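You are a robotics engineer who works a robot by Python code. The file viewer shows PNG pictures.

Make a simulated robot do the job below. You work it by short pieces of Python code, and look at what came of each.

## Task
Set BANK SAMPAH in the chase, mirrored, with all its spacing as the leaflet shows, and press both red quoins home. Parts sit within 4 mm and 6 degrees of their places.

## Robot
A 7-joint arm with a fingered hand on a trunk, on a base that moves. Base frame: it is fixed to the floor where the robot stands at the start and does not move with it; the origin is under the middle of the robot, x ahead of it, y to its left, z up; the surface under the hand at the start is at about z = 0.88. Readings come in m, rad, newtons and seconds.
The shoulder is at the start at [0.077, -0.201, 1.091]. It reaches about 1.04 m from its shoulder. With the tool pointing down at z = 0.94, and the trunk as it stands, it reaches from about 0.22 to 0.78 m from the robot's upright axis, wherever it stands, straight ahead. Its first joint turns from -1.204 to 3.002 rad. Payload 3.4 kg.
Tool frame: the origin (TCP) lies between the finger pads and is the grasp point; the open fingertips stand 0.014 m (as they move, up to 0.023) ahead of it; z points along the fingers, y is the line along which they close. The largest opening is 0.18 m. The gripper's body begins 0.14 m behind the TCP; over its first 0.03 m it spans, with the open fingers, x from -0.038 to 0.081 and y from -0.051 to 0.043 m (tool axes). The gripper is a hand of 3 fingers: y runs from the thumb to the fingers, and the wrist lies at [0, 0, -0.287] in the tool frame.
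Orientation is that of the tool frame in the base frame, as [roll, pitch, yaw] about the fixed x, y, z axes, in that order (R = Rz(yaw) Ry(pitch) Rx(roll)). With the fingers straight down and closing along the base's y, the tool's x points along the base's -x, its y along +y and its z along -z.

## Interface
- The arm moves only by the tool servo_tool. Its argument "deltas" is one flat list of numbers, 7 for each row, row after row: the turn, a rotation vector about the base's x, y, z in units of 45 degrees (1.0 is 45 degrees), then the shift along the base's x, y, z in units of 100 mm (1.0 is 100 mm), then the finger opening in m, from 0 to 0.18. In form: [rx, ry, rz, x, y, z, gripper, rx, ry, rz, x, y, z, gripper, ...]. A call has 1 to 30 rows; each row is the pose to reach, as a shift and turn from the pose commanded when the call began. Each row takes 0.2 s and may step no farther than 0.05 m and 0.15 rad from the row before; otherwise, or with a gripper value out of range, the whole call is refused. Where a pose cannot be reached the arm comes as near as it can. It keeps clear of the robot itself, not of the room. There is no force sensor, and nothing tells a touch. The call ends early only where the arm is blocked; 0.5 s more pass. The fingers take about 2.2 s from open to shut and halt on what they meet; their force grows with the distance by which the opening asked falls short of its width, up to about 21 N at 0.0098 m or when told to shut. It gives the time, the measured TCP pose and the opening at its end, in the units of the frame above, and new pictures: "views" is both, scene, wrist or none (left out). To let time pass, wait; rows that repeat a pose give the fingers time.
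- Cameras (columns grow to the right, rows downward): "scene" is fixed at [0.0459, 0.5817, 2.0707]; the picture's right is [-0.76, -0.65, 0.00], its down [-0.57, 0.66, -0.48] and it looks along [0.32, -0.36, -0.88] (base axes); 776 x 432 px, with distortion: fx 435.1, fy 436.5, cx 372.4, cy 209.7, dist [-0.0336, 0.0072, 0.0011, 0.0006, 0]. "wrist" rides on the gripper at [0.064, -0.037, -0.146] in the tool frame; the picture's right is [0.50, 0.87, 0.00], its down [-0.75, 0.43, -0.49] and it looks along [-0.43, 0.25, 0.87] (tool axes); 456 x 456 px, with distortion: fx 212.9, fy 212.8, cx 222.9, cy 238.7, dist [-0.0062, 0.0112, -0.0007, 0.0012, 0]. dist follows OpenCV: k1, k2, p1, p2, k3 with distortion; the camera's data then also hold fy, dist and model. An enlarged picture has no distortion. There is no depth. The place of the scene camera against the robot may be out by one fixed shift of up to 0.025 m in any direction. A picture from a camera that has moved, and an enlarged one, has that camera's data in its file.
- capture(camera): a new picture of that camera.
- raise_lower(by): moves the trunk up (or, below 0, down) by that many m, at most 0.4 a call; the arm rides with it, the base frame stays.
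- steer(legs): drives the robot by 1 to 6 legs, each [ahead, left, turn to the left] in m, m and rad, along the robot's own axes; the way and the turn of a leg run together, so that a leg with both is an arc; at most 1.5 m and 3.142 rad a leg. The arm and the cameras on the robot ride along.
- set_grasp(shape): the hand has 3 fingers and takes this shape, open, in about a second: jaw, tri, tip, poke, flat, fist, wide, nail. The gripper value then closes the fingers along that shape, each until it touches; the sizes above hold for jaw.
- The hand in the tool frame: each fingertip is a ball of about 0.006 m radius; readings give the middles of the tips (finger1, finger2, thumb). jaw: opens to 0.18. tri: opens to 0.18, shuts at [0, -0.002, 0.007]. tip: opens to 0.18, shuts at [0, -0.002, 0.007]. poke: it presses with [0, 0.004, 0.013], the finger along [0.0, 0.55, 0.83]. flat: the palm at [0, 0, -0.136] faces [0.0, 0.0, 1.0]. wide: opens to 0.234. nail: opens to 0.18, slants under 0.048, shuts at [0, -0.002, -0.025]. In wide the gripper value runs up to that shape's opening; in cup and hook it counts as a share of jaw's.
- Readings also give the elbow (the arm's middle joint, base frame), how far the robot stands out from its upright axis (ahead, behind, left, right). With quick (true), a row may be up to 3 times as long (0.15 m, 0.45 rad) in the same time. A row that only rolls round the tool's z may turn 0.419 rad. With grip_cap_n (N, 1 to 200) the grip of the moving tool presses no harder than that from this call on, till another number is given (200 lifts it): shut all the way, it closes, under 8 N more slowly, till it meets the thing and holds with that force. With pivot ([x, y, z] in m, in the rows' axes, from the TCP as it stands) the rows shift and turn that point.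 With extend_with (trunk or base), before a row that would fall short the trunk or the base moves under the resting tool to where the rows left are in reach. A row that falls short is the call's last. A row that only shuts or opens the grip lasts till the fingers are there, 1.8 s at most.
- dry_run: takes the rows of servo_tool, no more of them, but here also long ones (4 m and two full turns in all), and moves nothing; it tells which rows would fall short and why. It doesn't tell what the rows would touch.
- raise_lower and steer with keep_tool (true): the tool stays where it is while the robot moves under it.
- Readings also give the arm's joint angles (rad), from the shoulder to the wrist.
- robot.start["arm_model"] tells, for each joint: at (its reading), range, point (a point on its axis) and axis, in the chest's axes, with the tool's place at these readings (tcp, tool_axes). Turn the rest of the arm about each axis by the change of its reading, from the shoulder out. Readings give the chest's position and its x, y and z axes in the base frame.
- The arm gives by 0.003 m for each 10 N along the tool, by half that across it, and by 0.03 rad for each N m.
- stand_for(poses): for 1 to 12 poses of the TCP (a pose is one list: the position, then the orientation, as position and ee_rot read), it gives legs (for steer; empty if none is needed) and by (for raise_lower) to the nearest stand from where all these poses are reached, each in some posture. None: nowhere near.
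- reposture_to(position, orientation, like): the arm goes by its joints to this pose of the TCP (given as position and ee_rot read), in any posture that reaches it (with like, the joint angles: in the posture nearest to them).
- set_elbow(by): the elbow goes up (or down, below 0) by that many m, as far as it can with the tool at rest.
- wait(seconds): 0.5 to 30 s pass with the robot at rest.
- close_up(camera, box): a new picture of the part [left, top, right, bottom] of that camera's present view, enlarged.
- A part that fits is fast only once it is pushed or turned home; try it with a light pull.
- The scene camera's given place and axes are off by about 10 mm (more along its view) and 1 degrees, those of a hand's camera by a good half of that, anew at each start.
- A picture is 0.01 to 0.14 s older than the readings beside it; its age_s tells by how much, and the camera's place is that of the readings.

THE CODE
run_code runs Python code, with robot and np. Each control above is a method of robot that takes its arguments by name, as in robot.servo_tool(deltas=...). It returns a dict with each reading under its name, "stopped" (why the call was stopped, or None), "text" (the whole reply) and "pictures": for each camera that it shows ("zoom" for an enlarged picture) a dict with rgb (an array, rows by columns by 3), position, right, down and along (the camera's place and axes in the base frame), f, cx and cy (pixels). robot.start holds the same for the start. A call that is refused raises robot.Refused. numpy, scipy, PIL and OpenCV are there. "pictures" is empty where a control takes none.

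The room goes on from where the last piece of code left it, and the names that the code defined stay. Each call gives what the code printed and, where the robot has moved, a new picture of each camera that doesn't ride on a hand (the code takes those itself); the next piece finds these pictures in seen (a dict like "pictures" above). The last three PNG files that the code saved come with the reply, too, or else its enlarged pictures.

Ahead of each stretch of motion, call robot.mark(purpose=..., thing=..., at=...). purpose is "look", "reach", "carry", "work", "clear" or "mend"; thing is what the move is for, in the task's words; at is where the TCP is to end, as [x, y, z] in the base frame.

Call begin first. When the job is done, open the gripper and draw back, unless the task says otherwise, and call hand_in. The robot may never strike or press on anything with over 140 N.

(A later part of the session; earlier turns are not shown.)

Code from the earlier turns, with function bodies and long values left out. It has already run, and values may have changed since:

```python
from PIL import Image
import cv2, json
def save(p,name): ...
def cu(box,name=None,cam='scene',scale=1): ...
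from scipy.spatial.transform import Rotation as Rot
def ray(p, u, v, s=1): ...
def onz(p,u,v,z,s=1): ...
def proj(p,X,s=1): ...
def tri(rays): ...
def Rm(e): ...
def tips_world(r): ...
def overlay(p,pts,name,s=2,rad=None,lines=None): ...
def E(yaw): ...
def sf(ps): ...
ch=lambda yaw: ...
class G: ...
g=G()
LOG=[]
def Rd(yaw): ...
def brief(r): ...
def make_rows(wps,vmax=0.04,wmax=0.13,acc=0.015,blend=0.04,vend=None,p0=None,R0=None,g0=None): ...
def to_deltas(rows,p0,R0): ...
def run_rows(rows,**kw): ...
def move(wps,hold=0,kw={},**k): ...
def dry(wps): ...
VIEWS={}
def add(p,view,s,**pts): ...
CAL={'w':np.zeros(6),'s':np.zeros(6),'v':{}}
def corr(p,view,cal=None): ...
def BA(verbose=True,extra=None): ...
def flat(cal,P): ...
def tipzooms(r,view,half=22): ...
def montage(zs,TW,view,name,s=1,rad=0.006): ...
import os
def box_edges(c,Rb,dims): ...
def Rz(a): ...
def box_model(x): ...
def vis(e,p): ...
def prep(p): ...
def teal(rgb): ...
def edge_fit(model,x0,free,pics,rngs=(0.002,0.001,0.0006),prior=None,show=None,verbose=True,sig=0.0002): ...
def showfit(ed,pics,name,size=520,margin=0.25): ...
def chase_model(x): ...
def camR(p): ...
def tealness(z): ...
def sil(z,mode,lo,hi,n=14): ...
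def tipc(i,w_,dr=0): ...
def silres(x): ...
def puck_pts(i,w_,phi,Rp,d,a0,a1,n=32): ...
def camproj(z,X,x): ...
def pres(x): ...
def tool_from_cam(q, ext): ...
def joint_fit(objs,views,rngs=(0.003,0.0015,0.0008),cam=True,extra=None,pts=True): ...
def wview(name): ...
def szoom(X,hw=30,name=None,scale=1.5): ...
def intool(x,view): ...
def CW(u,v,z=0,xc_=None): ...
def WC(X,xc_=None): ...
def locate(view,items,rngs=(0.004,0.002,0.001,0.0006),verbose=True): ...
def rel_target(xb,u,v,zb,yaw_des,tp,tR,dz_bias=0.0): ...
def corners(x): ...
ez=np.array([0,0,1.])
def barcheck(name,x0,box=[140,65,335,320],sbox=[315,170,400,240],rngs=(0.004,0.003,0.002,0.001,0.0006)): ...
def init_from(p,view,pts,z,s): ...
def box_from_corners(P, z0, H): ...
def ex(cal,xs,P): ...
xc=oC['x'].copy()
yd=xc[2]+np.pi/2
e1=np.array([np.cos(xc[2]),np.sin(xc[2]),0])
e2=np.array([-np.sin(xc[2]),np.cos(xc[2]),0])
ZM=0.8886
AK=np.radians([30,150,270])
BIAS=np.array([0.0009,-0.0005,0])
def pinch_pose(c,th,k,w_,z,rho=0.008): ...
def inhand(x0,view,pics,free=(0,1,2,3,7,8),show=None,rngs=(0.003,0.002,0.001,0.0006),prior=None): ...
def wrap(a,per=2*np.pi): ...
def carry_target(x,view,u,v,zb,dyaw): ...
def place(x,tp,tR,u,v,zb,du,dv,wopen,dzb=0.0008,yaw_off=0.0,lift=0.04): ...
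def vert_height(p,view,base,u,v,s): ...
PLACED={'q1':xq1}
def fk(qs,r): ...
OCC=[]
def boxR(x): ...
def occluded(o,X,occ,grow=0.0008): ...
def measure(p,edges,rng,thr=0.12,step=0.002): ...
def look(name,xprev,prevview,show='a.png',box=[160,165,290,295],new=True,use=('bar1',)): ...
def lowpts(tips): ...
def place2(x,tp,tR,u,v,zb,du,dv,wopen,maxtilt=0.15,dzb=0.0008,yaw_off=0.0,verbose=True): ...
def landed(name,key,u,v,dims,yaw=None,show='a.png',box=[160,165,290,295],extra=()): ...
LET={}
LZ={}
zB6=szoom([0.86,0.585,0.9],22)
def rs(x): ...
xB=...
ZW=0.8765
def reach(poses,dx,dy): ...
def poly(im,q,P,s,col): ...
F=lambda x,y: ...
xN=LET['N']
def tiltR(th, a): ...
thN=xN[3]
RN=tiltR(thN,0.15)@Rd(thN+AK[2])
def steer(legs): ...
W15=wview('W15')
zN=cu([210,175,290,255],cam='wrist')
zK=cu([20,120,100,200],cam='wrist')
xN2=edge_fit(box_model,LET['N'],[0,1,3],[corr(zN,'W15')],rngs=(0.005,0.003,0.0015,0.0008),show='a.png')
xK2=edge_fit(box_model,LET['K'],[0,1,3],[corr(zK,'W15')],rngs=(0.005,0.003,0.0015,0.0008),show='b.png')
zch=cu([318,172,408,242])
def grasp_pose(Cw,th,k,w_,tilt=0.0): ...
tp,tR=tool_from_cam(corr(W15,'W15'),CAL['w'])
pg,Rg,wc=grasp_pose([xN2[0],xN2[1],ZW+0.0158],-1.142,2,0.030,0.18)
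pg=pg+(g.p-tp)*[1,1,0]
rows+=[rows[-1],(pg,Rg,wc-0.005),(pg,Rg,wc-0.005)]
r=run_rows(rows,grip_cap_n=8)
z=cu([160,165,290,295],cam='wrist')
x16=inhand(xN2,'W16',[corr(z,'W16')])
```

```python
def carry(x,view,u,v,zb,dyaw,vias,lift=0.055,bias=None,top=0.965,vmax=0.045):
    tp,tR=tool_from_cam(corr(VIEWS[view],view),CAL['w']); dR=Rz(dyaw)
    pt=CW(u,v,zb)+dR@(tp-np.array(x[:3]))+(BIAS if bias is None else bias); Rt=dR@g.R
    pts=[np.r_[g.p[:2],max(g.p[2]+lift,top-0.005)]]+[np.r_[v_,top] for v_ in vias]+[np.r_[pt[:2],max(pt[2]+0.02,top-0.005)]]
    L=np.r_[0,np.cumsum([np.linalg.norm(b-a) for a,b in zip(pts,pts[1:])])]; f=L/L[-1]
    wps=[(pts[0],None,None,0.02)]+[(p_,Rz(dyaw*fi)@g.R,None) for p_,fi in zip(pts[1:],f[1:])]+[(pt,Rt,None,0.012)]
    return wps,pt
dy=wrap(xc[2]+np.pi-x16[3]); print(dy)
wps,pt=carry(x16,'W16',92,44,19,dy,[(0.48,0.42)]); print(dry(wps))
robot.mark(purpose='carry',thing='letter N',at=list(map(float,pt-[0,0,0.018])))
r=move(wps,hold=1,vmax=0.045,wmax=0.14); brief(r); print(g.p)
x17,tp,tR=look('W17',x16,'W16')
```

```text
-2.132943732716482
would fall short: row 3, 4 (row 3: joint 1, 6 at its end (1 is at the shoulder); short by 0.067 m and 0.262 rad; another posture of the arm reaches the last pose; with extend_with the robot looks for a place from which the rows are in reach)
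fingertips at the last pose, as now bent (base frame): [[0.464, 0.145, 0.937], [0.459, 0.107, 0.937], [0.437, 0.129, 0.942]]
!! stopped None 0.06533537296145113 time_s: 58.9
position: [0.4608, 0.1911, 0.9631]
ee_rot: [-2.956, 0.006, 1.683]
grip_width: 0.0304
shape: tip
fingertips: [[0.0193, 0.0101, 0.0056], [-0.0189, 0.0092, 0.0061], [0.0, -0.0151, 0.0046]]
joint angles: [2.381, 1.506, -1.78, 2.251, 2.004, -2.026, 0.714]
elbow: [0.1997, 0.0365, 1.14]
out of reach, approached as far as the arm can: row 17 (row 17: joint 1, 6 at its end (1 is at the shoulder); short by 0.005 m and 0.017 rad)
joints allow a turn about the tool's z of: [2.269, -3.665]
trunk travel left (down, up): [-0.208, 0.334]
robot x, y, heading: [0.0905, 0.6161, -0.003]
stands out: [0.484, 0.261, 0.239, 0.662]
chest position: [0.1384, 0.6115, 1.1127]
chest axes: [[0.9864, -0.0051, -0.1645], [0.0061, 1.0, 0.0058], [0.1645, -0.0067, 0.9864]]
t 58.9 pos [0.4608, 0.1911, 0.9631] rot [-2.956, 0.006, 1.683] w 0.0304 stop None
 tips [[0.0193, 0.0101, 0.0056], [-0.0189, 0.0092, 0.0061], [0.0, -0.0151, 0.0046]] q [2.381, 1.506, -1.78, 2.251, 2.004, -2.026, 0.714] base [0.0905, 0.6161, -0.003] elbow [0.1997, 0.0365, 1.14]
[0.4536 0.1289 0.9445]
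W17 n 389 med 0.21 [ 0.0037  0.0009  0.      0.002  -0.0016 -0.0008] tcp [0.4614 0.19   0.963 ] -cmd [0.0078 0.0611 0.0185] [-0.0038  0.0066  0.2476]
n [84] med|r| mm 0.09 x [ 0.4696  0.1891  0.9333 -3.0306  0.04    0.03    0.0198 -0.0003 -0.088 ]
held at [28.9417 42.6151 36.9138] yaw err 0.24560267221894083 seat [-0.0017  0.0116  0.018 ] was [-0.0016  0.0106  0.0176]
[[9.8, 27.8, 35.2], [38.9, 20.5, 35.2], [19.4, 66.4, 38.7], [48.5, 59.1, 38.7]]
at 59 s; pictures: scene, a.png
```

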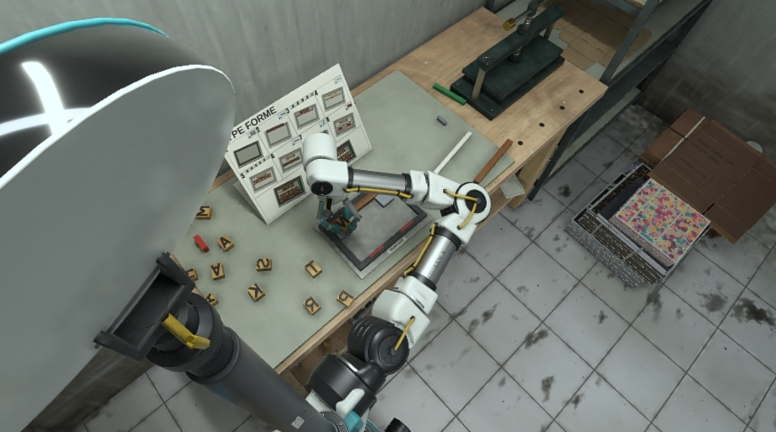

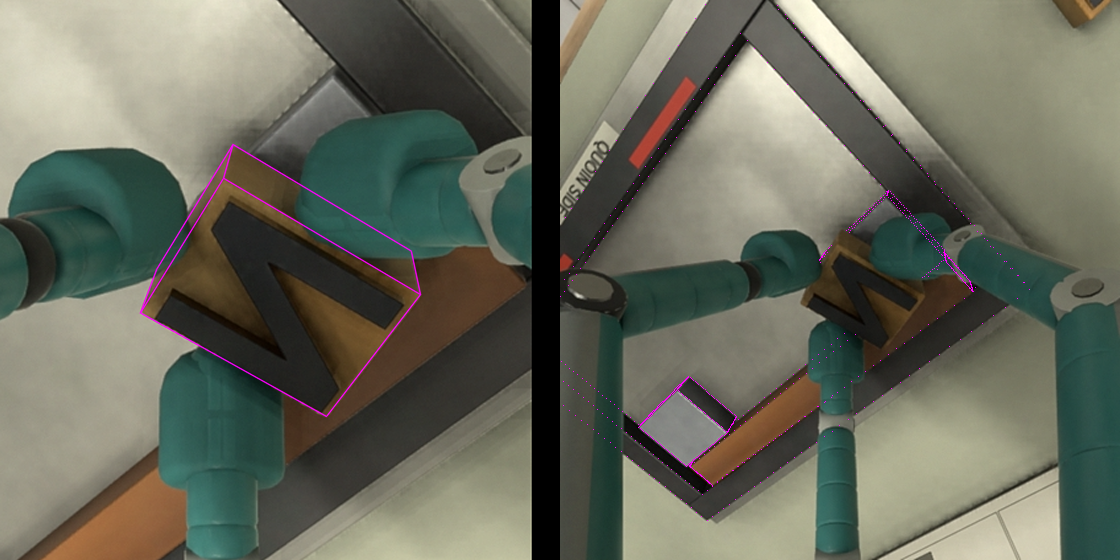

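```python
import re
def resync():
    t=robot.dry_run(deltas=[0,0,0,0,0,0,float(g.grip)])['text']; F=np.array(eval(re.search(r'\(base frame\): (\[\[.*\]\])',t).group(1)))
    Rr=Rm(g.last['ee_rot']); p=(F-np.array(g.last['fingertips'])@Rr.T).mean(0); return p,Rr
print(resync(),g.last['position'])
rows_=make_rows(wps,p0=pg,R0=Rg,vmax=0.045,wmax=0.14); print(len(rows_),rows_[16][0],Rot.from_matrix(rows_[16][1]).as_euler('xyz'))
g.p,g.R=resync()
def level_R(x,ydes,maxtilt=0.3):
    Rb=boxR(x); ax=np.cross(Rb[:,2],ez); an=np.arcsin(np.linalg.norm(ax))
    L=Rot.from_rotvec(ax/max(np.linalg.norm(ax),1e-9)*min(an,maxtilt)).as_matrix(); R1=L@Rb
    return Rz(wrap(ydes-np.arctan2(R1[1,0],R1[0,0])))@L
dR=level_R(x17,xc[2]+np.pi); cb=x17[:3]+[0,0,0.0099]
def ptar(u,v,zb): return g.p+(CW(u,v,zb+9.9)+dR@(tp-cb)-tp)
wps=[(ptar(85,45,28),dR@g.R,None),(ptar(92,44,17),None,None,0.012)]
print(dry(wps+[(ptar(92,42,0),None,None)]))
```

```text
(array([0.4596, 0.1899, 0.9643]), array([[-0.112 ,  0.9768, -0.1827],
       [ 0.9937,  0.1089, -0.0265],
       [-0.006 , -0.1845, -0.9828]])) [0.4608, 0.1911, 0.9631]
21 [0.4588 0.1869 0.9646] [-2.9616  0.      1.6712]
would fall short: row 1, 2, 3 (row 1: joint 1, 6 at its end (1 is at the shoulder); short by 0.042 m and 0.192 rad; another posture of the arm reaches the last pose; with extend_with the robot looks for a place from which the rows are in reach)
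fingertips at the last pose, as now bent (base frame): [[0.462, 0.147, 0.92], [0.457, 0.11, 0.92], [0.436, 0.132, 0.923]]
at 59 s; pictures: scene
```

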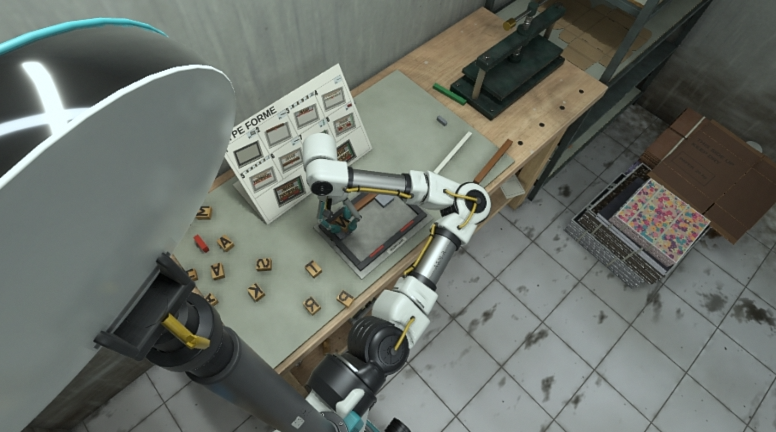

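```python
robot.mark(purpose='carry',thing='letter N',at=list(map(float,ptar(92,42,0))))
r=robot.raise_lower(by=0.10,keep_tool=True); g.last=r; print(r['text']); print(resync(),g.p)
print(dry(wps+[(ptar(92,42,0),None,None)]))
print(dry([([0.45,0.06,0.965],Rd(0.91),None),([0.45,0.06,0.93],Rd(0.91),None),([0.45,0.06,0.965],Rd(0.91),None),([0.55,0.38,0.965],Rd(0.7),None),([0.847,0.568,0.965],Rd(0.45),None),([0.847,0.568,0.91],Rd(0.45),None)]))
```

```text
time_s: 61.1
position: [0.4611, 0.1911, 0.9629]
ee_rot: [-2.963, -0.001, 1.685]
grip_width: 0.0309
shape: tip
fingertips: [[0.0191, 0.0095, 0.0075], [-0.0189, 0.0092, 0.0061], [0.0, -0.0151, 0.0046]]
joint angles: [2.321, 1.477, -2.173, 2.239, 1.777, -1.752, 0.637]
elbow: [0.1789, 0.0358, 1.2407]
trunk travel left (down, up): [-0.32, 0.222]
robot x, y, heading: [0.0905, 0.6161, -0.002]
stands out: [0.483, 0.261, 0.239, 0.664]
chest position: [0.1065, 0.6112, 1.2151]
chest axes: [[0.9984, -0.0057, -0.0567], [0.0061, 1.0, 0.0059], [0.0567, -0.0062, 0.9984]]
(array([0.4596, 0.1899, 0.9645]), array([[-0.114 ,  0.9777, -0.1766],
       [ 0.9935,  0.1123, -0.0193],
       [ 0.001 , -0.1776, -0.9841]])) [0.4596 0.1899 0.9643]
every row is in reach
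fingertips at the last pose, as now bent (base frame): [[0.462, 0.147, 0.919], [0.457, 0.11, 0.92], [0.436, 0.132, 0.923]]
every row is in reach
fingertips at the last pose, as now bent (base frame): [[0.869, 0.568, 0.903], [0.834, 0.552, 0.904], [0.841, 0.582, 0.905]]
at 61 s; pictures: scene
```

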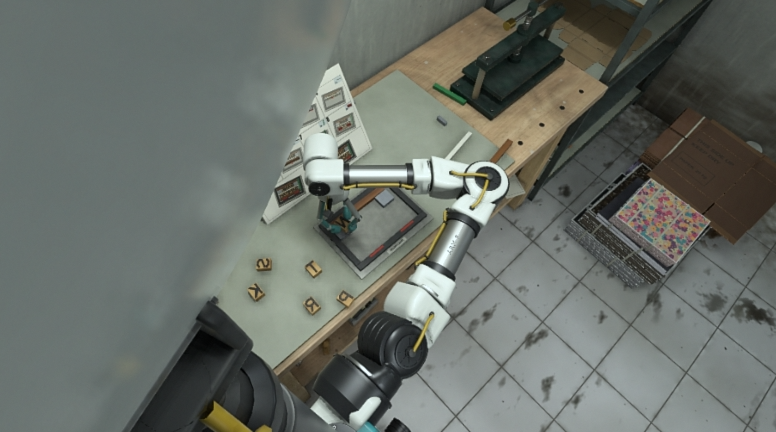

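```python
r=move(wps,hold=1,vmax=0.03); brief(r); print(g.p)
x18,tp,tR=look('W18',x17,'W17')
```

```text
t 62.9 pos [0.4492, 0.1289, 0.9435] rot [-3.048, 0.001, 1.434] w 0.03 stop None
 tips [[0.0189, 0.0094, 0.006], [-0.019, 0.0088, 0.0071], [0.0, -0.0161, 0.0053]] q [2.293, 1.672, -2.133, 2.215, 1.637, -1.768, 0.702] base [0.0905, 0.6161, -0.003] elbow [0.1228, 0.031, 1.1927]
[0.4486 0.1298 0.9436]
W18 n 362 med 0.16 [ 0.0024  0.      0.      0.0007  0.0005 -0.0001] tcp [0.4499 0.1292 0.9433] -cmd [ 0.0013 -0.0005 -0.0003] [ 0.0043 -0.0041 -0.0021]
n [87] med|r| mm 0.08 x [ 0.4592  0.126   0.9141  2.9895  0.04    0.03    0.0198  0.0102 -0.0004]
held at [92.8555 44.4388 17.7106] yaw err -0.017498126734868613 seat [-0.0018  0.0114  0.0183] was [-0.0017  0.0116  0.018 ]
[[78.3, 24.2, 17.5], [108.3, 24.7, 17.9], [77.6, 64.2, 17.6], [107.6, 64.7, 17.9]]
at 63 s; pictures: scene, a.png
```

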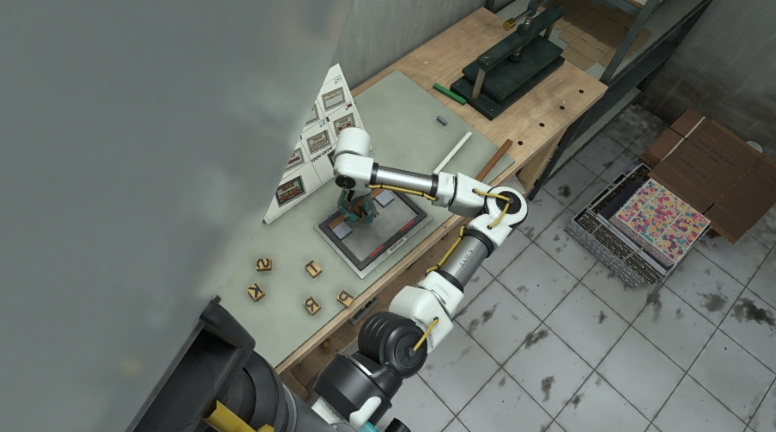

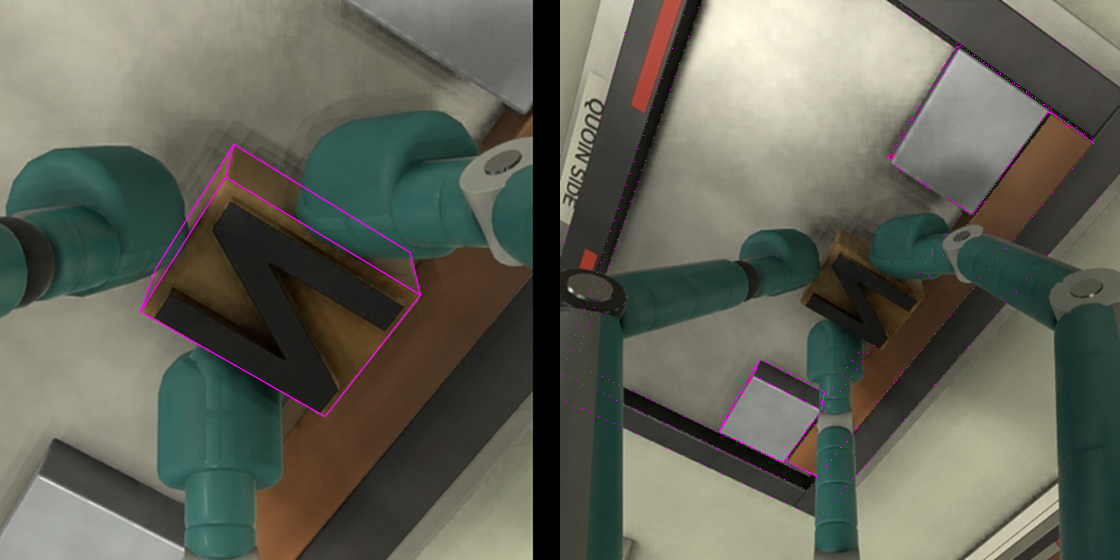

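```python
rows=place2(x18,tp,tR,92.2,41.3,0.8,0,1.8,0.045,dzb=0.0)
r=run_rows(rows); brief(r)
xNp=landed('W19','N',92.2,41.3,[0.04,0.03,0.0198],yaw=xc[2]+np.pi)
```

```text
cap low points [[58.8, 36.5, 11.0], [121.8, 36.2, 10.0], [91.0, 83.0, 16.2]]
t 65.2 pos [0.4513, 0.1316, 0.9267] rot [-3.046, 0.001, 1.452] w 0.0452 stop None
 tips [[0.0249, 0.0141, 0.0074], [-0.0249, 0.0143, 0.0064], [-0.0004, -0.0292, 0.0068]] q [2.26, 1.662, -2.155, 2.208, 1.609, -1.719, 0.681] base [0.0905, 0.6161, -0.002] elbow [0.1268, 0.0354, 1.1946]
W19 n 339 med 0.15 [ 0.0015  0.0005  0.0001 -0.0006  0.0009 -0.0001] tcp [0.4534 0.1301 0.9265] -cmd [ 0.0017  0.0003 -0.0002] [ 0.0059 -0.0024 -0.002 ]
n [112] med|r| mm 0.13 x [0.4627 0.1279 0.8964 2.9984 0.04   0.03   0.0198]
N at [90.5229 41.1462  0.    ] yaw err -0.008596226208974933
at 65 s; pictures: scene, a.png
```

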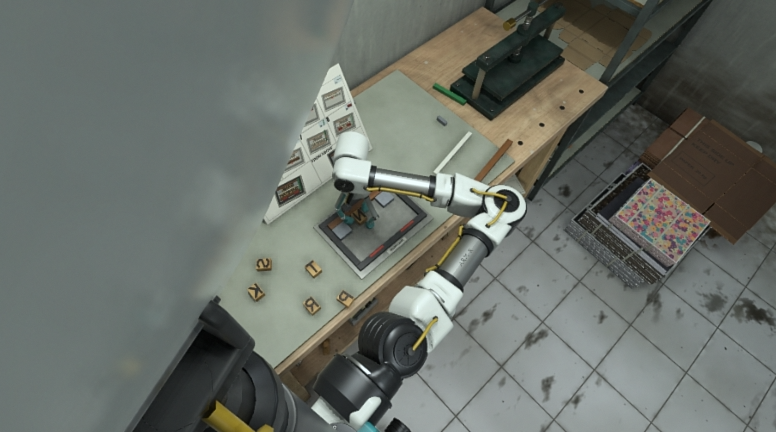

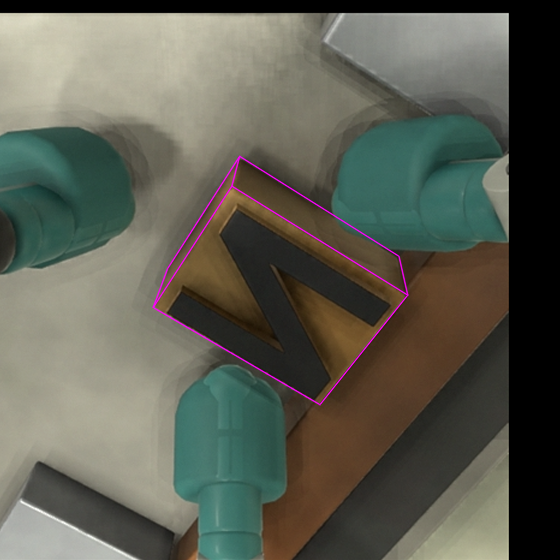

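```python
BIAS=np.array([-0.001,0,0.0003])
robot.mark(purpose='work',thing='letter N',at=list(map(float,g.p-0.0058*e2)))
p0=g.p.copy(); gr=g.grip
r=run_rows([(p0-0.002*e2-0.002*e1,g.R,gr),(p0-0.004*e2-0.002*e1,g.R,gr),(p0-0.0058*e2-0.002*e1,g.R,gr),(p0-0.0058*e2-0.002*e1,g.R,gr)])
xNp=landed('W20','N',92.5,41.3,[0.04,0.03,0.0198],yaw=xc[2]+np.pi,show='b.png')
def pick(name,x,th,k,w_,vias,thing,zc=None,tilt=0.0,top=0.965,clear=0.011,sq=0.005,cap=8,check=True,lift=0.04,vmax=0.045):
    zc=x[2]+x[6]-0.004 if zc is None else zc
    pg,Rg,wc=grasp_pose([x[0],x[1],zc],th,k,w_,tilt); pg=pg+BIAS; wo=2*((w_+2*clear)/np.sqrt(3)-0.006)
    pts=[np.r_[g.p[:2],max(g.p[2]+lift*0.8,top-0.005)]]+[np.r_[v_,top] for v_ in vias]+[np.r_[pg[:2],max(pg[2]+0.05,top-0.005)]]
    L=np.r_[0,np.cumsum([np.linalg.norm(b-a) for a,b in zip(pts,pts[1:])])]; f=L/L[-1]
    y0=np.arctan2(g.R[1,0],g.R[0,0]); y0=g.yaw+wrap(y0-g.yaw); y1=th+AK[k]
    T0=Rot.from_matrix(g.R@Rd(y0).T).as_rotvec(); T1=Rot.from_matrix(Rg@Rd(y1).T).as_rotvec()
    Rf=lambda s:Rot.from_rotvec(T0*(1-s)+T1*s).as_matrix()@Rd(y0+(y1-y0)*s)
    wps=[(pts[0],None,None,0.025)]+[(p_,Rf(fi),wo) for p_,fi in zip(pts[1:],f[1:])]+[(pg,Rg,wo,0.012)]
    t=dry(wps)
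    if 'every row' not in t: print(t); return None
    robot.mark(purpose='reach',thing=thing,at=list(map(float,pg)))
    rows=make_rows(wps,vmax=vmax,wmax=0.14); rows+=[rows[-1]]
    if len(rows)>28: 
        r=run_rows(rows)
        if g.fail: return None
        rows=[]
    r=run_rows(rows+[(pg,Rg,wc-sq),(pg,Rg,wc-sq)],grip_cap_n=cap); g.yaw=y1; g.wc=wc; brief(r)
    if g.fail: return None
    V=wview(name); z=cu([160,165,290,295],cam='wrist')
    xx=inhand(x,name,[corr(z,name)],rngs=(0.004,0.003,0.002,0.001,0.0006)); print('seat',intool(xx,name)[0],'shift',xx[:4]-x[:4]); showfit(box_model(xx),[corr(z,name)],'a.png',size=520,margin=0.7)
    return xx
g.yaw=1.45
for n in LET: LET[n][6]=0.0198
x21=pick('W21',LET['K'],LET['K'][3]+np.pi/2,0,0.040,[],'letter K',clear=0.013)
```

```text
W20 n 334 med 0.14 [ 0.0018  0.0003  0.0004  0.0007 -0.     -0.0012] tcp [0.4504 0.1251 0.9256] -cmd [ 0.0015  0.0008 -0.001 ] [ 0.0059 -0.0038 -0.002 ]
n [109] med|r| mm 0.11 x [0.4624 0.1271 0.8964 2.9897 0.04   0.03   0.0198]
N at [91.3938 41.401   0.    ] yaw err -0.01722346995769719
t 71.1 pos [0.5282, 0.4971, 0.9158] rot [3.139, -0.008, 1.941] w 0.0397 stop None
 tips [[0.0127, 0.0076, 0.0035], [-0.022, 0.0154, 0.0069], [-0.0003, -0.0271, 0.0066]] q [2.021, 0.764, -2.035, 2.346, 1.649, -1.241, 1.127] base [0.0905, 0.6161, -0.002] elbow [0.4016, 0.1688, 1.3141]
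n [89] med|r| mm 0.04 x [ 0.5281  0.4848  0.8855 -0.0827  0.04    0.03    0.0198 -0.0059  0.0153]
seat [-0.0109 -0.0035  0.0197] shift [ 0.0019  0.0019 -0.0031  0.074 ]
at 71 s; pictures: scene, b.png, a.png
```

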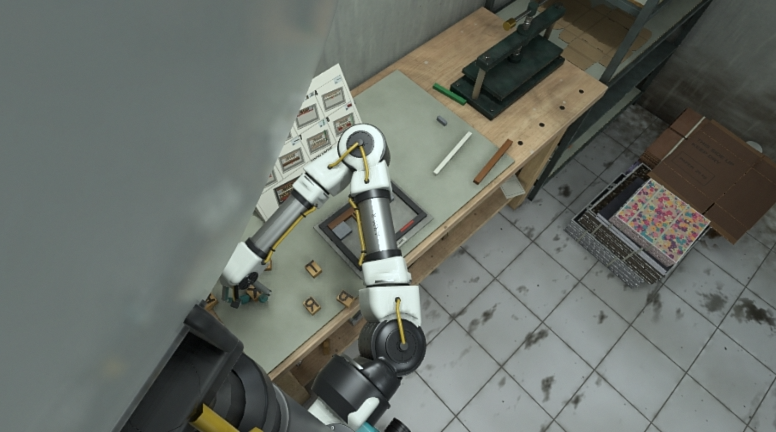

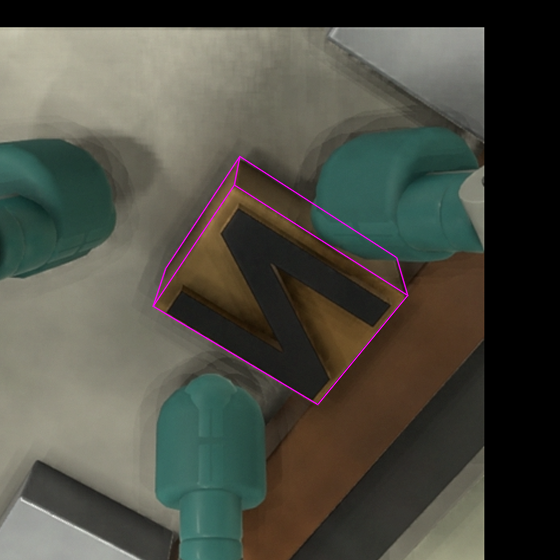

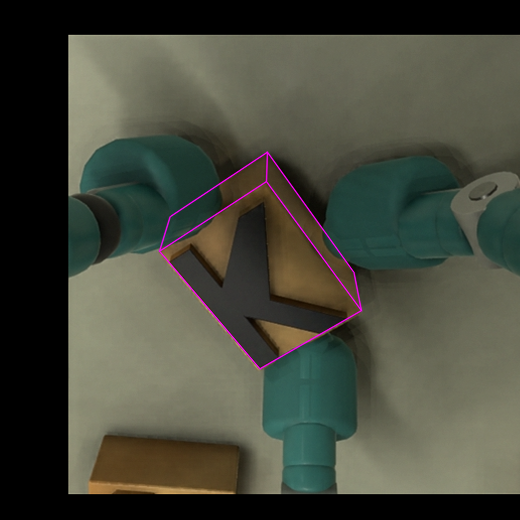

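```python
def rectify(p,x,zloc,k=20000,half=0.022):
    n=int(2*half*k); a=(np.arange(n)+0.5)/k-half
    Xl=np.stack(np.meshgrid(-a,-a,indexing='ij'),-1).reshape(-1,2)  # rows: head at top; cols: left at left
    Xl=np.c_[Xl,np.full(len(Xl),zloc-x[6]/2)]; X=np.array([x[0],x[1],x[2]+x[6]/2])+Xl@boxR(x).T
    uv=proj(p,X).astype(np.float32).reshape(n,n,2)
    return cv2.remap(p['rgb'],uv[...,0],uv[...,1],cv2.INTER_CUBIC),a
def glyph(p,x,zloc):
    im,a=rectify(p,x,zloc); f=cv2.GaussianBlur(im,(0,0),2).astype(float); t=(f[...,0]-f[...,2])/(f[...,0]+f[...,2]+1)
    m=((t<0.13)&(f[...,1]<95)).astype(np.uint8); m[np.abs(a)>0.0195,:]=0; m[:,np.abs(a)>x[5]/2-0.0005]=0
    nl,lab,stt,_=cv2.connectedComponentsWithStats(m); m=(lab==1+np.argmax(stt[1:,4])).astype(np.uint8)
    cs,_=cv2.findContours(m,cv2.RETR_CCOMP,cv2.CHAIN_APPROX_NONE); polys=[]
    for c in cs:
        if cv2.contourArea(c)<800: continue
        c=cv2.approxPolyDP(c,5,True)[:,0]; polys.append(np.c_[-a[c[:,1]],-a[c[:,0]]])
    return polys,im,m
LET['B']=xB; LZ['B']=zB6
GL={}; ims=[]; HG=0.0225
for n in ['K','N','A1','A2','A3','M','S','H','P','B']:
    polys,im,m=glyph(corr(LZ[n],'S'),LET[n],HG); GL[n]=polys; P=np.vstack(polys)
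    print(n,np.round(P.min(0)*1000,2),np.round(P.max(0)*1000,2),'centre',np.round((P.min(0)+P.max(0))*500,2))
    im=im.copy()
    for c in polys: cv2.polylines(im,[np.c_[(0.022-c[:,1])*20000,(0.022-c[:,0])*20000].astype(np.int32)],True,(255,0,255),2)
    ims.append(cv2.resize(im,(300,300),interpolation=cv2.INTER_AREA))
Image.fromarray(np.vstack([np.hstack(ims[:5]),np.hstack(ims[5:])])).save('a.png')
```

```text
K [-17.18 -12.72] [17.58 12.22] centre [ 0.2  -0.25]
N [-17.43 -12.68] [17.42 12.97] centre [-0.    0.15]
A1 [-16.93 -12.88] [17.68 12.82] centre [ 0.37 -0.03]
A2 [-17.58 -12.78] [17.08 12.77] centre [-0.25 -0.  ]
A3 [-17.32 -13.33] [17.47 12.68] centre [ 0.07 -0.33]
M [-19.18 -17.48] [17.97 15.38] centre [-0.6  -1.05]
S [-17.23 -12.92] [17.32 12.77] centre [ 0.05 -0.08]
H [-17.68 -14.48] [17.37 12.62] centre [-0.15 -0.93]
P [-17.48 -12.58] [17.32 13.02] centre [-0.08  0.22]
B [-16.58 -12.83] [17.97 13.42] centre [0.7 0.3]
at 71 s; pictures: a.png
```

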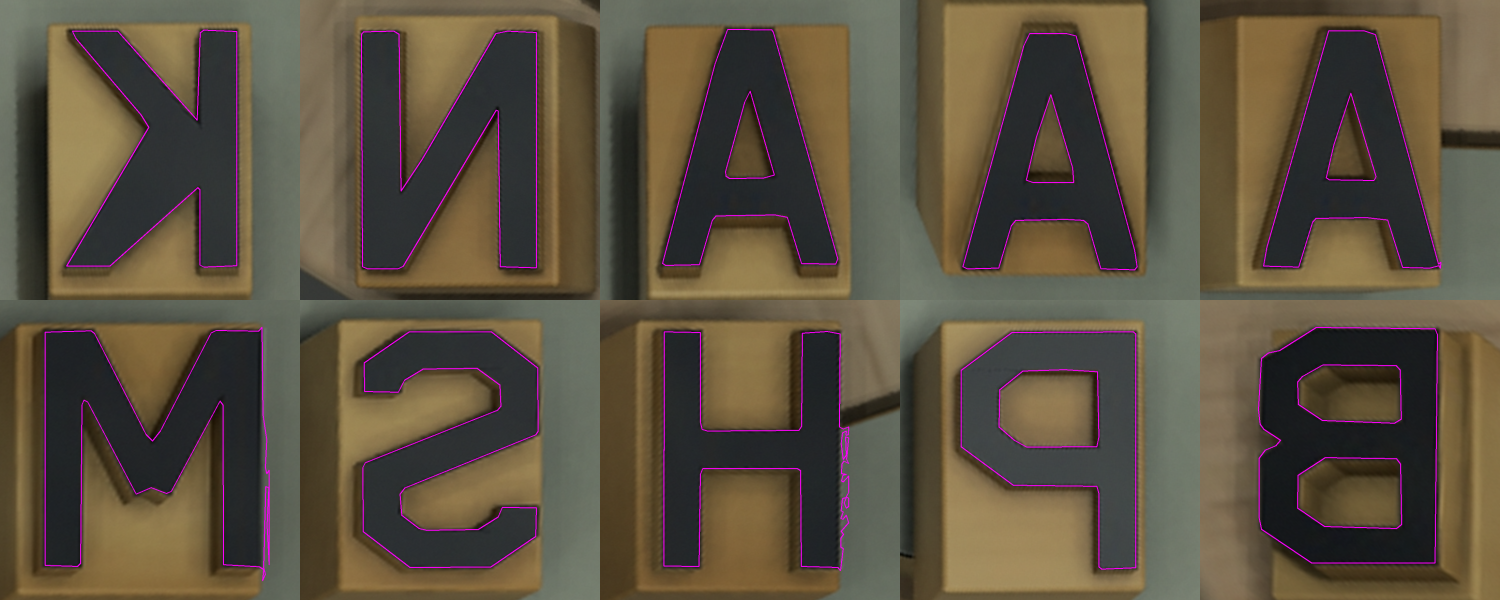

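```python
HG=0.023
def glyph(p,x,zloc):
    im,a=rectify(p,x,zloc); f=cv2.GaussianBlur(im,(0,0),2).astype(float); t=(f[...,0]-f[...,2])/(f[...,0]+f[...,2]+1)
    m=((t<0.13)&(f[...,1]<95)&(f[...,1]-f[...,2]<6)).astype(np.uint8); m[np.abs(a)>0.0185,:]=0; m[:,np.abs(a)>x[5]/2-0.0012]=0
    m=cv2.morphologyEx(cv2.morphologyEx(m,cv2.MORPH_CLOSE,np.ones((5,5),np.uint8)),cv2.MORPH_OPEN,np.ones((15,15),np.uint8))
    nl,lab,stt,_=cv2.connectedComponentsWithStats(m); m=(lab==1+np.argmax(stt[1:,4])).astype(np.uint8)
    cs,_=cv2.findContours(m,cv2.RETR_CCOMP,cv2.CHAIN_APPROX_NONE); polys=[]
    for c in cs:
        if cv2.contourArea(c)<800: continue
        c=cv2.approxPolyDP(c,6,True)[:,0]; polys.append(np.c_[-a[c[:,1]],-a[c[:,0]]])
    return polys
for n in list(GL):
    polys=glyph(corr(LZ[n],'S'),LET[n],HG); P=np.vstack(polys); c=(P.min(0)+P.max(0))/2; GL[n]=[p_-c for p_ in polys]
    print(n,np.round((P.max(0)-P.min(0))*1000,2),np.round(c*1000,2),[len(p_) for p_ in polys])
def letter_model(n):
    segs=[(a,b) for c in GL[n] for a,b in zip(c,np.roll(c,-1,0)) if np.linalg.norm(b-a)>0.004]
    def model(x):
        Rb=boxR(x); c=np.array([x[0],x[1],x[2]+x[6]/2]); ed=box_model(x); out=[]
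        for A,B,ns in ed:
            top=[i for i,n_ in enumerate(ns) if n_@Rb[:,2]>0.9]
            if top: side=ns[1-top[0]]; out.append((A,B,[side*0.87+Rb[:,2]*0.5]))
            else: out.append((A,B,ns))
        for a,b in segs: out.append((c+Rb@np.r_[a,HG-x[6]/2],c+Rb@np.r_[b,HG-x[6]/2],None))
        return out
    return model
MODEL=[box_model]
def inhand(x0,view,pics,free=(0,1,2,3,7,8),show=None,rngs=(0.003,0.002,0.001,0.0006),prior=None):
    x0=np.r_[x0,0,0][:9] if len(x0)<9 else np.array(x0)
    pr=np.array([.01,.01,.002,.1,0,0,0,.05,.05] if prior is None else prior)[list(free)]
    return edge_fit(MODEL[0],x0,free,pics,rngs=rngs,prior=pr,show=show)
MODEL[0]=letter_model('K')
z=cu([175,185,270,280],cam='wrist'); x21=inhand(x21,'W21',[corr(z,'W21')],rngs=(0.001,0.0006),show='a.png'); print(intool(x21,'W21')[0])
```

```text
K [34.45 24.45] [-0.05 -0.4 ] [16]
N [34.6  25.45] [-0.03 -0.1 ] [14]
A1 [34.45 25.35] [0.1 0.1] [11, 6]
A2 [34.45 25.15] [-0.05  0.2 ] [11, 7]
A3 [34.65 25.15] [0.1  0.25] [12, 6]
M [34.4  31.85] [ 0.02 -0.2 ] [19]
S [34.55 25.6 ] [-0.05  0.13] [28]
H [34.55 25.6 ] [0.   0.02] [15]
P [34.25 25.4 ] [-0.15  0.37] [8, 7]
B [34.3 25.7] [ 0.17 -0.33] [9, 8, 8]
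n [130] med|r| mm 0.06 x [ 0.5281  0.4848  0.8855 -0.0754  0.04    0.03    0.0198 -0.0045 -0.0149]
[-0.011  -0.0035  0.0198]
at 71 s; pictures: a.png
```

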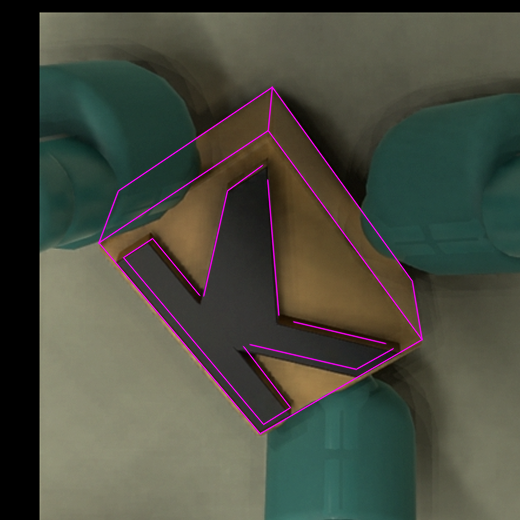

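```python
GL['K']=[p_+[0,-0.0004] for p_ in GL['K']]; GL['P']=[p_+[0,0.0002] for p_ in GL['P']]; MODEL[0]=letter_model('K')
x0=x21.copy(); x0[2]=ZM
x21=inhand(x0,'W21',[corr(z,'W21')],rngs=(0.003,0.002,0.001,0.0006),show='a.png'); print(intool(x21,'W21')[0])
```

```text
n [139] med|r| mm 0.09 x [ 0.527   0.4857  0.8898 -0.0868  0.04    0.03    0.0198 -0.015  -0.0027]
[-0.0096 -0.0042  0.0155]
at 71 s; pictures: a.png
```

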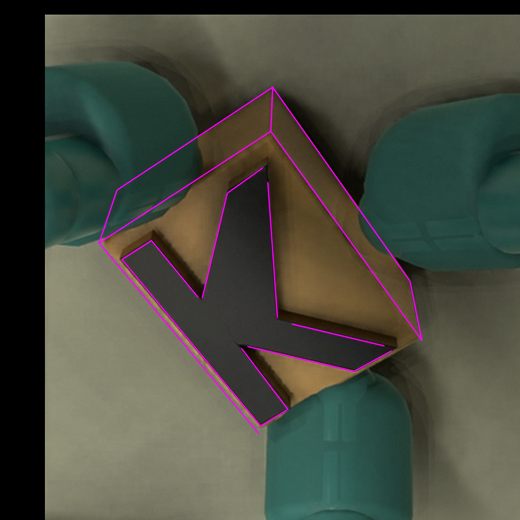

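```python
def rescale(x,view,lam):
    o=corr(VIEWS[view],view)['position']; c=np.array([x[0],x[1],x[2]+x[6]/2]); c=o+(c-o)*lam; y=x.copy(); y[:3]=c-[0,0,x[6]/2]; return y
def depth_lambda(x,view,ztrue):
    V=VIEWS[view]; o=corr(V,view)['position']; tp,_=tool_from_cam(corr(V,view),CAL['w'])
    dz=(V['cmd'][0][2]+V['tcp'][2]+tp[2])/3-tp[2]
    return (o[2]+dz-(ztrue+x[6]/2))/(o[2]-(x[2]+x[6]/2))
g.lam=depth_lambda(x21,'W21',ZM); print(g.lam)
def go_over(name,x,view,u,v,zb,ydes,vias,thing,dyaw=None,relax=0.0,top=0.965):
    dy=wrap(ydes-x[3]) if dyaw is None else dyaw+wrap(ydes-x[3]-dyaw)
    wps,pt=carry(rescale(x,view,g.lam),view,u,v,zb,dy+relax,vias,top=top); t=dry(wps)
    if 'every row' not in t: print(t); return None,None,None
    robot.mark(purpose='carry',thing=thing,at=list(map(float,pt-[0,0,(zb-9)/1000])))
    r=move(wps,hold=1,vmax=0.045,wmax=0.14); brief(r); g.yaw+=dy+relax
    if g.fail: return None,None,None
    xh,tp,tR=look(name,x,view); g.raw=xh; xh=rescale(xh,name,g.lam); print('rescaled',WC(xh[:3]))
    return xh,tp,tR
x22,tp,tR=go_over('W22',x21,'W21',59.5,44,26,xc[2],[],'letter K')
```

```text
1.0094211968877072
t 74.4 pos [0.4643, 0.1713, 0.9493] rot [3.14, -0.006, 1.893] w 0.041 stop None
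 tips [[0.0172, 0.0094, 0.0048], [-0.0236, 0.0148, 0.0064], [-0.0003, -0.0271, 0.0066]] q [2.325, 1.662, -2.15, 2.328, 1.607, -1.695, 0.36] base [0.0905, 0.6161, -0.003] elbow [0.1268, 0.0315, 1.194]
W22 n 310 med 0.15 [ 0.0009  0.0014  0.0009  0.0021 -0.0015 -0.0019] tcp [0.4639 0.1701 0.9491] -cmd [ 0.0004  0.0002 -0.0005] [0.0064 0.0028 0.0012]
n [148] med|r| mm 0.11 x [ 0.4623  0.158   0.923  -0.1909  0.04    0.03    0.0198 -0.0363 -0.003 ]
held at [60.7374 45.621  26.6774] yaw err -0.0562363546737199 seat [-0.011  -0.0053  0.0161] was [-0.0096 -0.0042  0.0155]
[[74.9, 66.4, 27.2], [45.0, 64.7, 26.1], [77.2, 26.5, 27.3], [47.3, 24.8, 26.2]]
rescaled [61.2347 45.0246 25.1432]
at 74 s; pictures: scene, a.png
```

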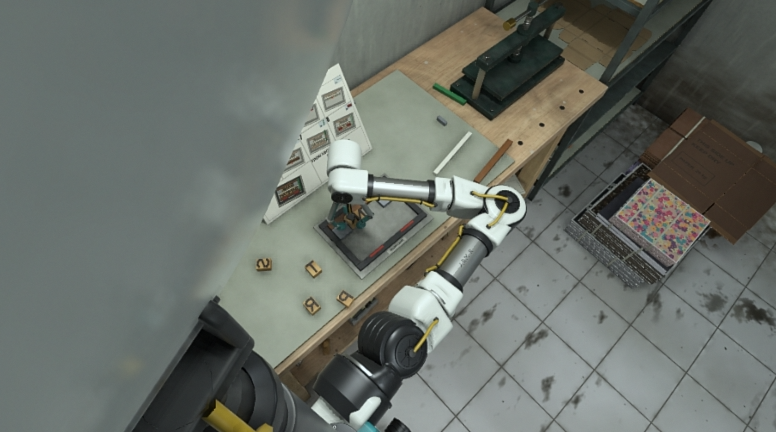

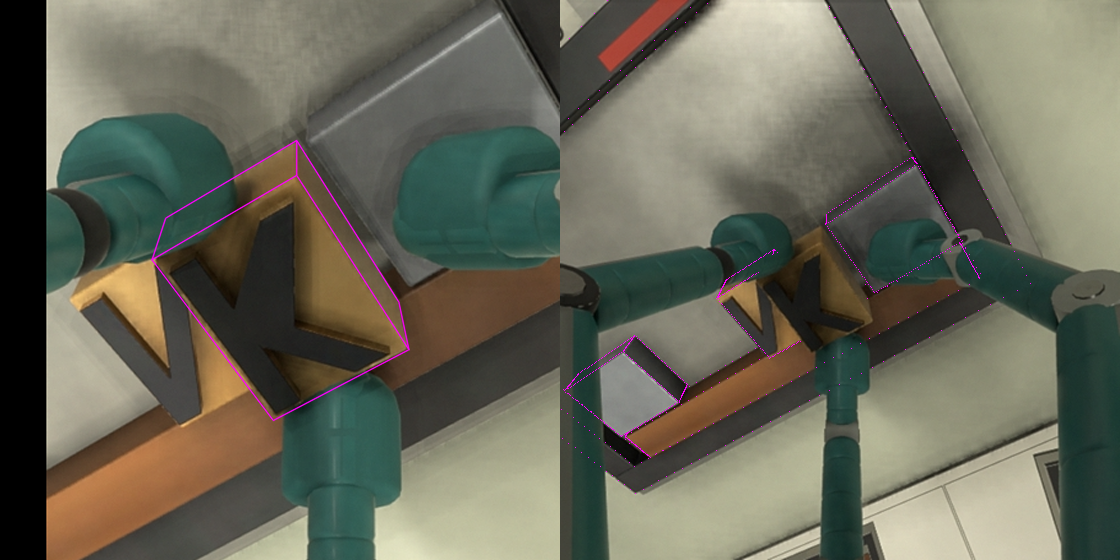

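```python
def poser(x,tp,ydes,maxtilt=0.15,dzb=0.0):
    dR=level_R(x,ydes,maxtilt); cb=np.array([x[0],x[1],x[2]+x[6]/2]); p0=g.p.copy(); R=dR@g.R; gr=g.grip
    def f(u,v,zb,grip=None): return (p0+(CW(u,v,zb+x[6]*500)+dR@(tp-cb)-tp)+[0,0,dzb],R,gr if grip is None else grip)
    return f
f=poser(x22,tp,xc[2])
rows=[f(59.6,43.5,24),f(59.3,42.8,19.5),f(59.5,42.6,17.3),f(62.6,42.5,17.3),f(62.6,42.5,17.3),f(61.4,42.3,16.5),f(61.3,42.2,13),f(61.3,42.1,9.5),f(61.0,41.3,8.8),f(61.0,41.3,8.8)]
r=run_rows(rows); brief(r)
x23,tp,tR=look('W23',g.raw,'W22'); print(WC(rescale(x23,'W23',g.lam)[:3]))
```

```text
t 76.5 pos [0.4664, 0.1685, 0.9337] rot [3.126, -0.043, 1.948] w 0.041 stop None
 tips [[0.0172, 0.0094, 0.0048], [-0.0236, 0.0148, 0.0064], [-0.0003, -0.0271, 0.0066]] q [2.293, 1.674, -2.159, 2.297, 1.606, -1.646, 0.264] base [0.0905, 0.6161, -0.002] elbow [0.1206, 0.0317, 1.1907]
W23 n 272 med 0.12 [-0.0002  0.0013  0.0003  0.002  -0.0006 -0.0003] tcp [0.4665 0.1681 0.9336] -cmd [ 0.     -0.0009 -0.0001] [0.0099 0.0058 0.0012]
n [158] med|r| mm 0.13 x [ 0.4655  0.1571  0.9077 -0.1249  0.04    0.03    0.0198  0.0215  0.0048]
held at [61.2557 42.3473 11.3751] yaw err 0.009693300288408091 seat [-0.0106 -0.0052  0.0155] was [-0.011  -0.0053  0.0161]
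[[76.2, 62.3, 11.2], [46.2, 62.5, 11.8], [75.8, 22.3, 11.0], [45.9, 22.5, 11.6]]
[61.6538 41.735   9.8263]
at 77 s; pictures: scene, a.png
```

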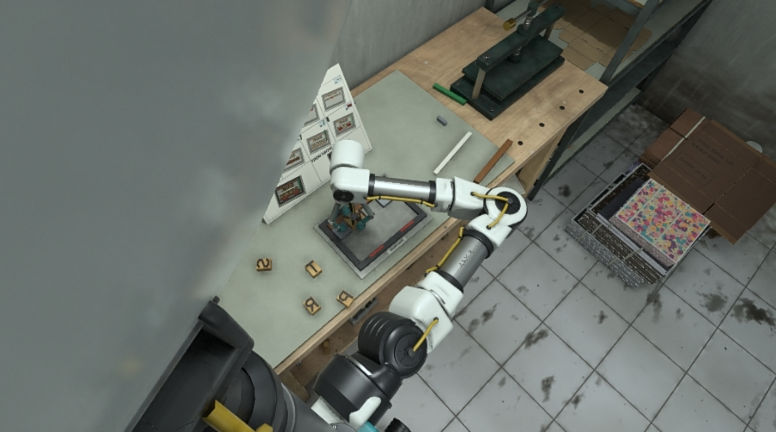

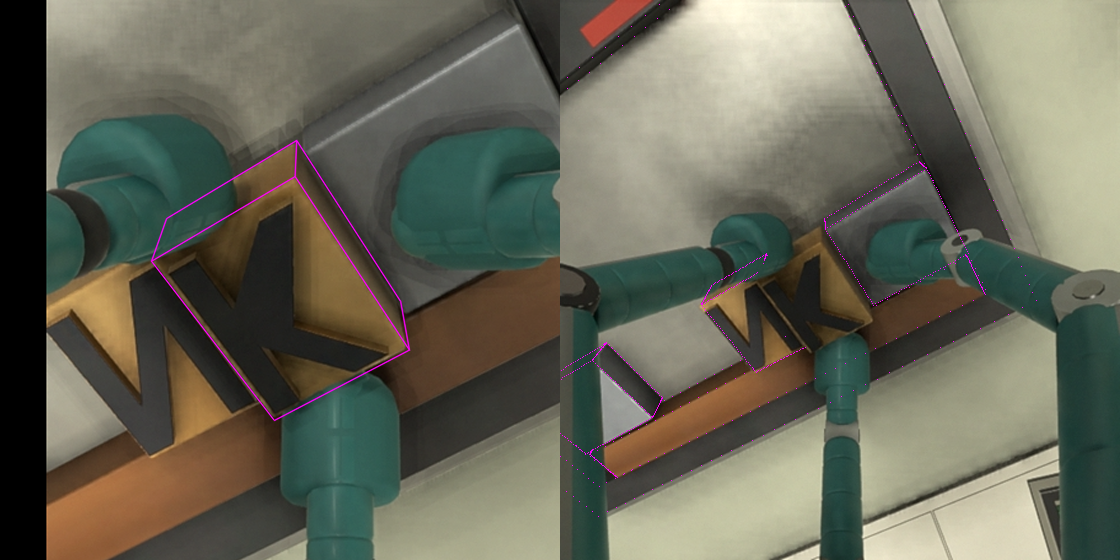

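```python
p0=g.p+0.0004*e2+[0,0,-0.0008]; gr=g.grip
r=run_rows([(p0,g.R,gr),(p0,g.R,0.056),(p0,g.R,0.056)]); brief(r)
PMODEL={}
def landed(name,key,u,v,dims,yaw=None,show='b.png',box=[160,165,290,295],also=(),model=None):
    V=wview(name); za=cu([0,0,456,400],cam='wrist'); za2=cu([90,90,360,360],cam='wrist')
    PLACED[key]=np.r_[CW(u,v,0),yd if yaw is None else yaw,dims]
    if model is not None: PMODEL[key]=model
    OCC[:]=list(PLACED.values()); ed=chase_model(xc); locate(name,[(za,ed),(za2,ed)],verbose=False); ims=[]
    for k_ in (key,)+tuple(also):
        x0=PLACED[k_]; uv=proj(corr(V,name),corners(x0)); c=uv.mean(0); h=max((uv.max(0)-uv.min(0)).max()*0.75,40)
        zb=cu([int(max(c[0]-h,0)),int(max(c[1]-h,0)),int(min(c[0]+h,456)),int(min(c[1]+h,456))],cam='wrist')
        OCC[:]=[b for kk,b in PLACED.items() if kk!=k_]; m=PMODEL.get(k_,box_model)
        x=edge_fit(m,x0,[0,1,3],[corr(zb,name)],rngs=(0.002,0.001,0.0006),verbose=False); PLACED[k_]=x
        showfit(m(x),[corr(zb,name)],'tmp.png',size=400,margin=0.3); ims.append(np.array(Image.open('tmp.png'))); os.remove('tmp.png')
        print(k_,'at',np.round(WC(x[:3])[:2],2),'yaw err %.3f'%wrap(x[3]-yd,np.pi/2))
    OCC[:]=[]; Image.fromarray(np.hstack(ims)).save(show); return PLACED[key]
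PMODEL['N']=letter_model('N')
landed('W24','K',61.2,41.7,[0.04,0.03,0.0198],yaw=xc[2],also=['N'],model=letter_model('K'))
LOOSE=dict(LET); LOOSE['Q1']=np.array([0.853,0.489,ZM,-2.0146,0.05,0.016,0.024]); LOOSE['Q2']=np.array([0.7556,0.4881,ZM,-0.1318,0.05,0.016,0.024])
for k_ in ('K','N'): LOOSE.pop(k_)
def room(key,th,w_,clear=0.012):
    x=LOOSE[key]; rc=(w_+0.0085)/np.sqrt(3); ro=(w_+2*clear)/np.sqrt(3); c=x[:2]+0.5*rc*np.array([np.cos(th),np.sin(th)]); out=[]
    for a in (0,2*np.pi/3,-2*np.pi/3):
        pc=c+(ro+0.008)*np.array([np.cos(th+a),np.sin(th+a)]); best=(9,'')
        for k_,y in LOOSE.items():
            if k_==key: continue
            l=Rz(-y[3])[:2,:2]@(pc-y[:2]); d=np.linalg.norm(np.clip(np.abs(l)-y[4:6]/2,0,None))-0.012
            best=min(best,(round(float(d),3),k_))
        out.append(best)
    return out
for k_ in ('A1','A2','A3','B','M','H','S','P'): print(k_,room(k_,LET[k_][3]-np.pi/2,0.04))
```

```text
t 78.0 pos [0.4673, 0.1688, 0.9326] rot [3.126, -0.043, 1.948] w 0.0553 stop None
 tips [[0.0286, 0.0166, 0.0063], [-0.0288, 0.017, 0.0082], [-0.0003, -0.0339, 0.0066]] q [2.292, 1.67, -2.161, 2.297, 1.604, -1.642, 0.265] base [0.0905, 0.6161, -0.002] elbow [0.1208, 0.0301, 1.1924]
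K at [61.86 41.65] yaw err -0.012
N at [92.57 41.34] yaw err 0.001
A1 [(0.093, 'Q2'), (0.022, 'Q2'), (0.025, 'A2')]
A2 [(-0.012, 'H'), (0.028, 'A3'), (0.016, 'A1')]
A3 [(0.012, 'H'), (0.088, 'A2'), (0.039, 'A2')]
B [(0.025, 'Q1'), (0.049, 'Q1'), (0.086, 'Q1')]
M [(0.079, 'Q1'), (0.002, 'Q1'), (0.066, 'A1')]
H [(0.04, 'Q2'), (0.081, 'A3'), (0.012, 'A2')]
S [(0.078, 'A1'), (0.061, 'A2'), (0.064, 'T')]
P [(0.095, 'T'), (0.036, 'R'), (0.081, 'R')]
at 78 s; pictures: scene, b.png
```

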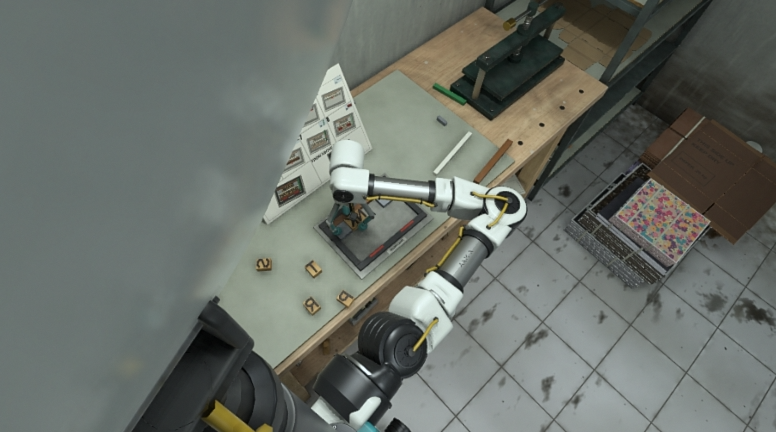

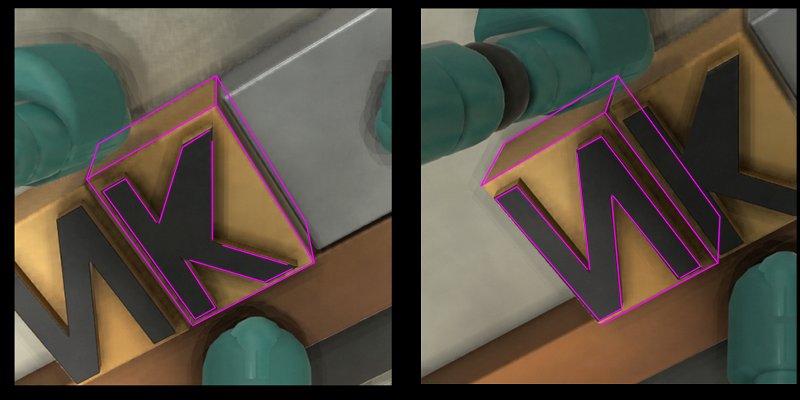

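```python
def fetch(key,th,k,vias,u,v,thing,tag,zb=19,ydes=None,dyaw=None,relax=0.0,zs=None,back=None,**kw):
    MODEL[0]=letter_model(key) if key in GL else box_model; x=LOOSE[key]
    xx=pick(tag+'g',x,th,k,x[4],vias,thing,**kw)
    if xx is None: return None,None,None
    g.lam=depth_lambda(xx,tag+'g',x[2] if zs is None else zs); print('lam',g.lam)
    if abs(g.lam-1)>0.025 or g.last['grip_width']<g.wc-0.012: print('check the grasp'); g.xx=xx; return None,None,None
    LOOSE.pop(key); os.replace('a.png','c.png')
    return go_over(tag+'h',xx,tag+'g',u,v,zb,xc[2] if ydes is None else ydes,vias[::-1] if back is None else back,thing,dyaw=dyaw,relax=relax)
g.yaw=1.948
xh,tp,tR=fetch('A1',LET['A1'][3]-np.pi/2,1,[(0.56,0.37)],128,46,'letter A','A1',clear=0.012)
```

```text
t 83.5 pos [0.7017, 0.4293, 0.9163] rot [3.14, -0.002, 0.977] w 0.04 stop None
 tips [[0.0227, 0.0151, 0.0073], [-0.0153, 0.0078, 0.0041], [0.0005, -0.0285, 0.0069]] q [1.951, 0.663, -2.054, 1.761, 1.775, -1.258, 1.59] base [0.0905, 0.6161, -0.002] elbow [0.4293, 0.1991, 1.3084]
n [161] med|r| mm 0.08 x [ 0.7015  0.4379  0.8886 -0.1112  0.04    0.03    0.0198 -0.0087 -0.0015]
seat [ 0.0091 -0.0055  0.0181] shift [-0.002  -0.0037 -0.     -0.0397]
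lam 0.9976201517325892
t 87.5 pos [0.4502, 0.081, 0.9427] rot [3.141, -0.006, 0.954] w 0.0405 stop None
 tips [[0.0246, 0.0138, 0.0074], [-0.017, 0.0084, 0.006], [0.0005, -0.0285, 0.0069]] q [2.257, 1.775, -2.082, 2.171, 1.531, -1.731, 1.037] base [0.0905, 0.6161, -0.003] elbow [0.0877, 0.0358, 1.1792]
A1h n 308 med 0.16 [ 0.0024 -0.0006 -0.0001  0.0001  0.0005 -0.    ] tcp [0.4519 0.08   0.9421] -cmd [ 0.0008 -0.0007 -0.0011] [ 0.0052 -0.002   0.001 ]
n [135] med|r| mm 0.12 x [ 0.4533  0.0926  0.9162 -0.083   0.04    0.03    0.0198  0.0076 -0.0172]
held at [126.7824  45.8115  19.8368] yaw err 0.05160488289500931 seat [ 0.011  -0.0062  0.0161] was [ 0.0091 -0.0055  0.0181]
[[142.7, 64.8, 19.4], [112.8, 66.4, 19.6], [140.6, 24.9, 20.1], [110.7, 26.5, 20.3]]
rescaled [126.6337  45.8211  20.2238]
at 87 s; pictures: scene, c.png, a.png
```

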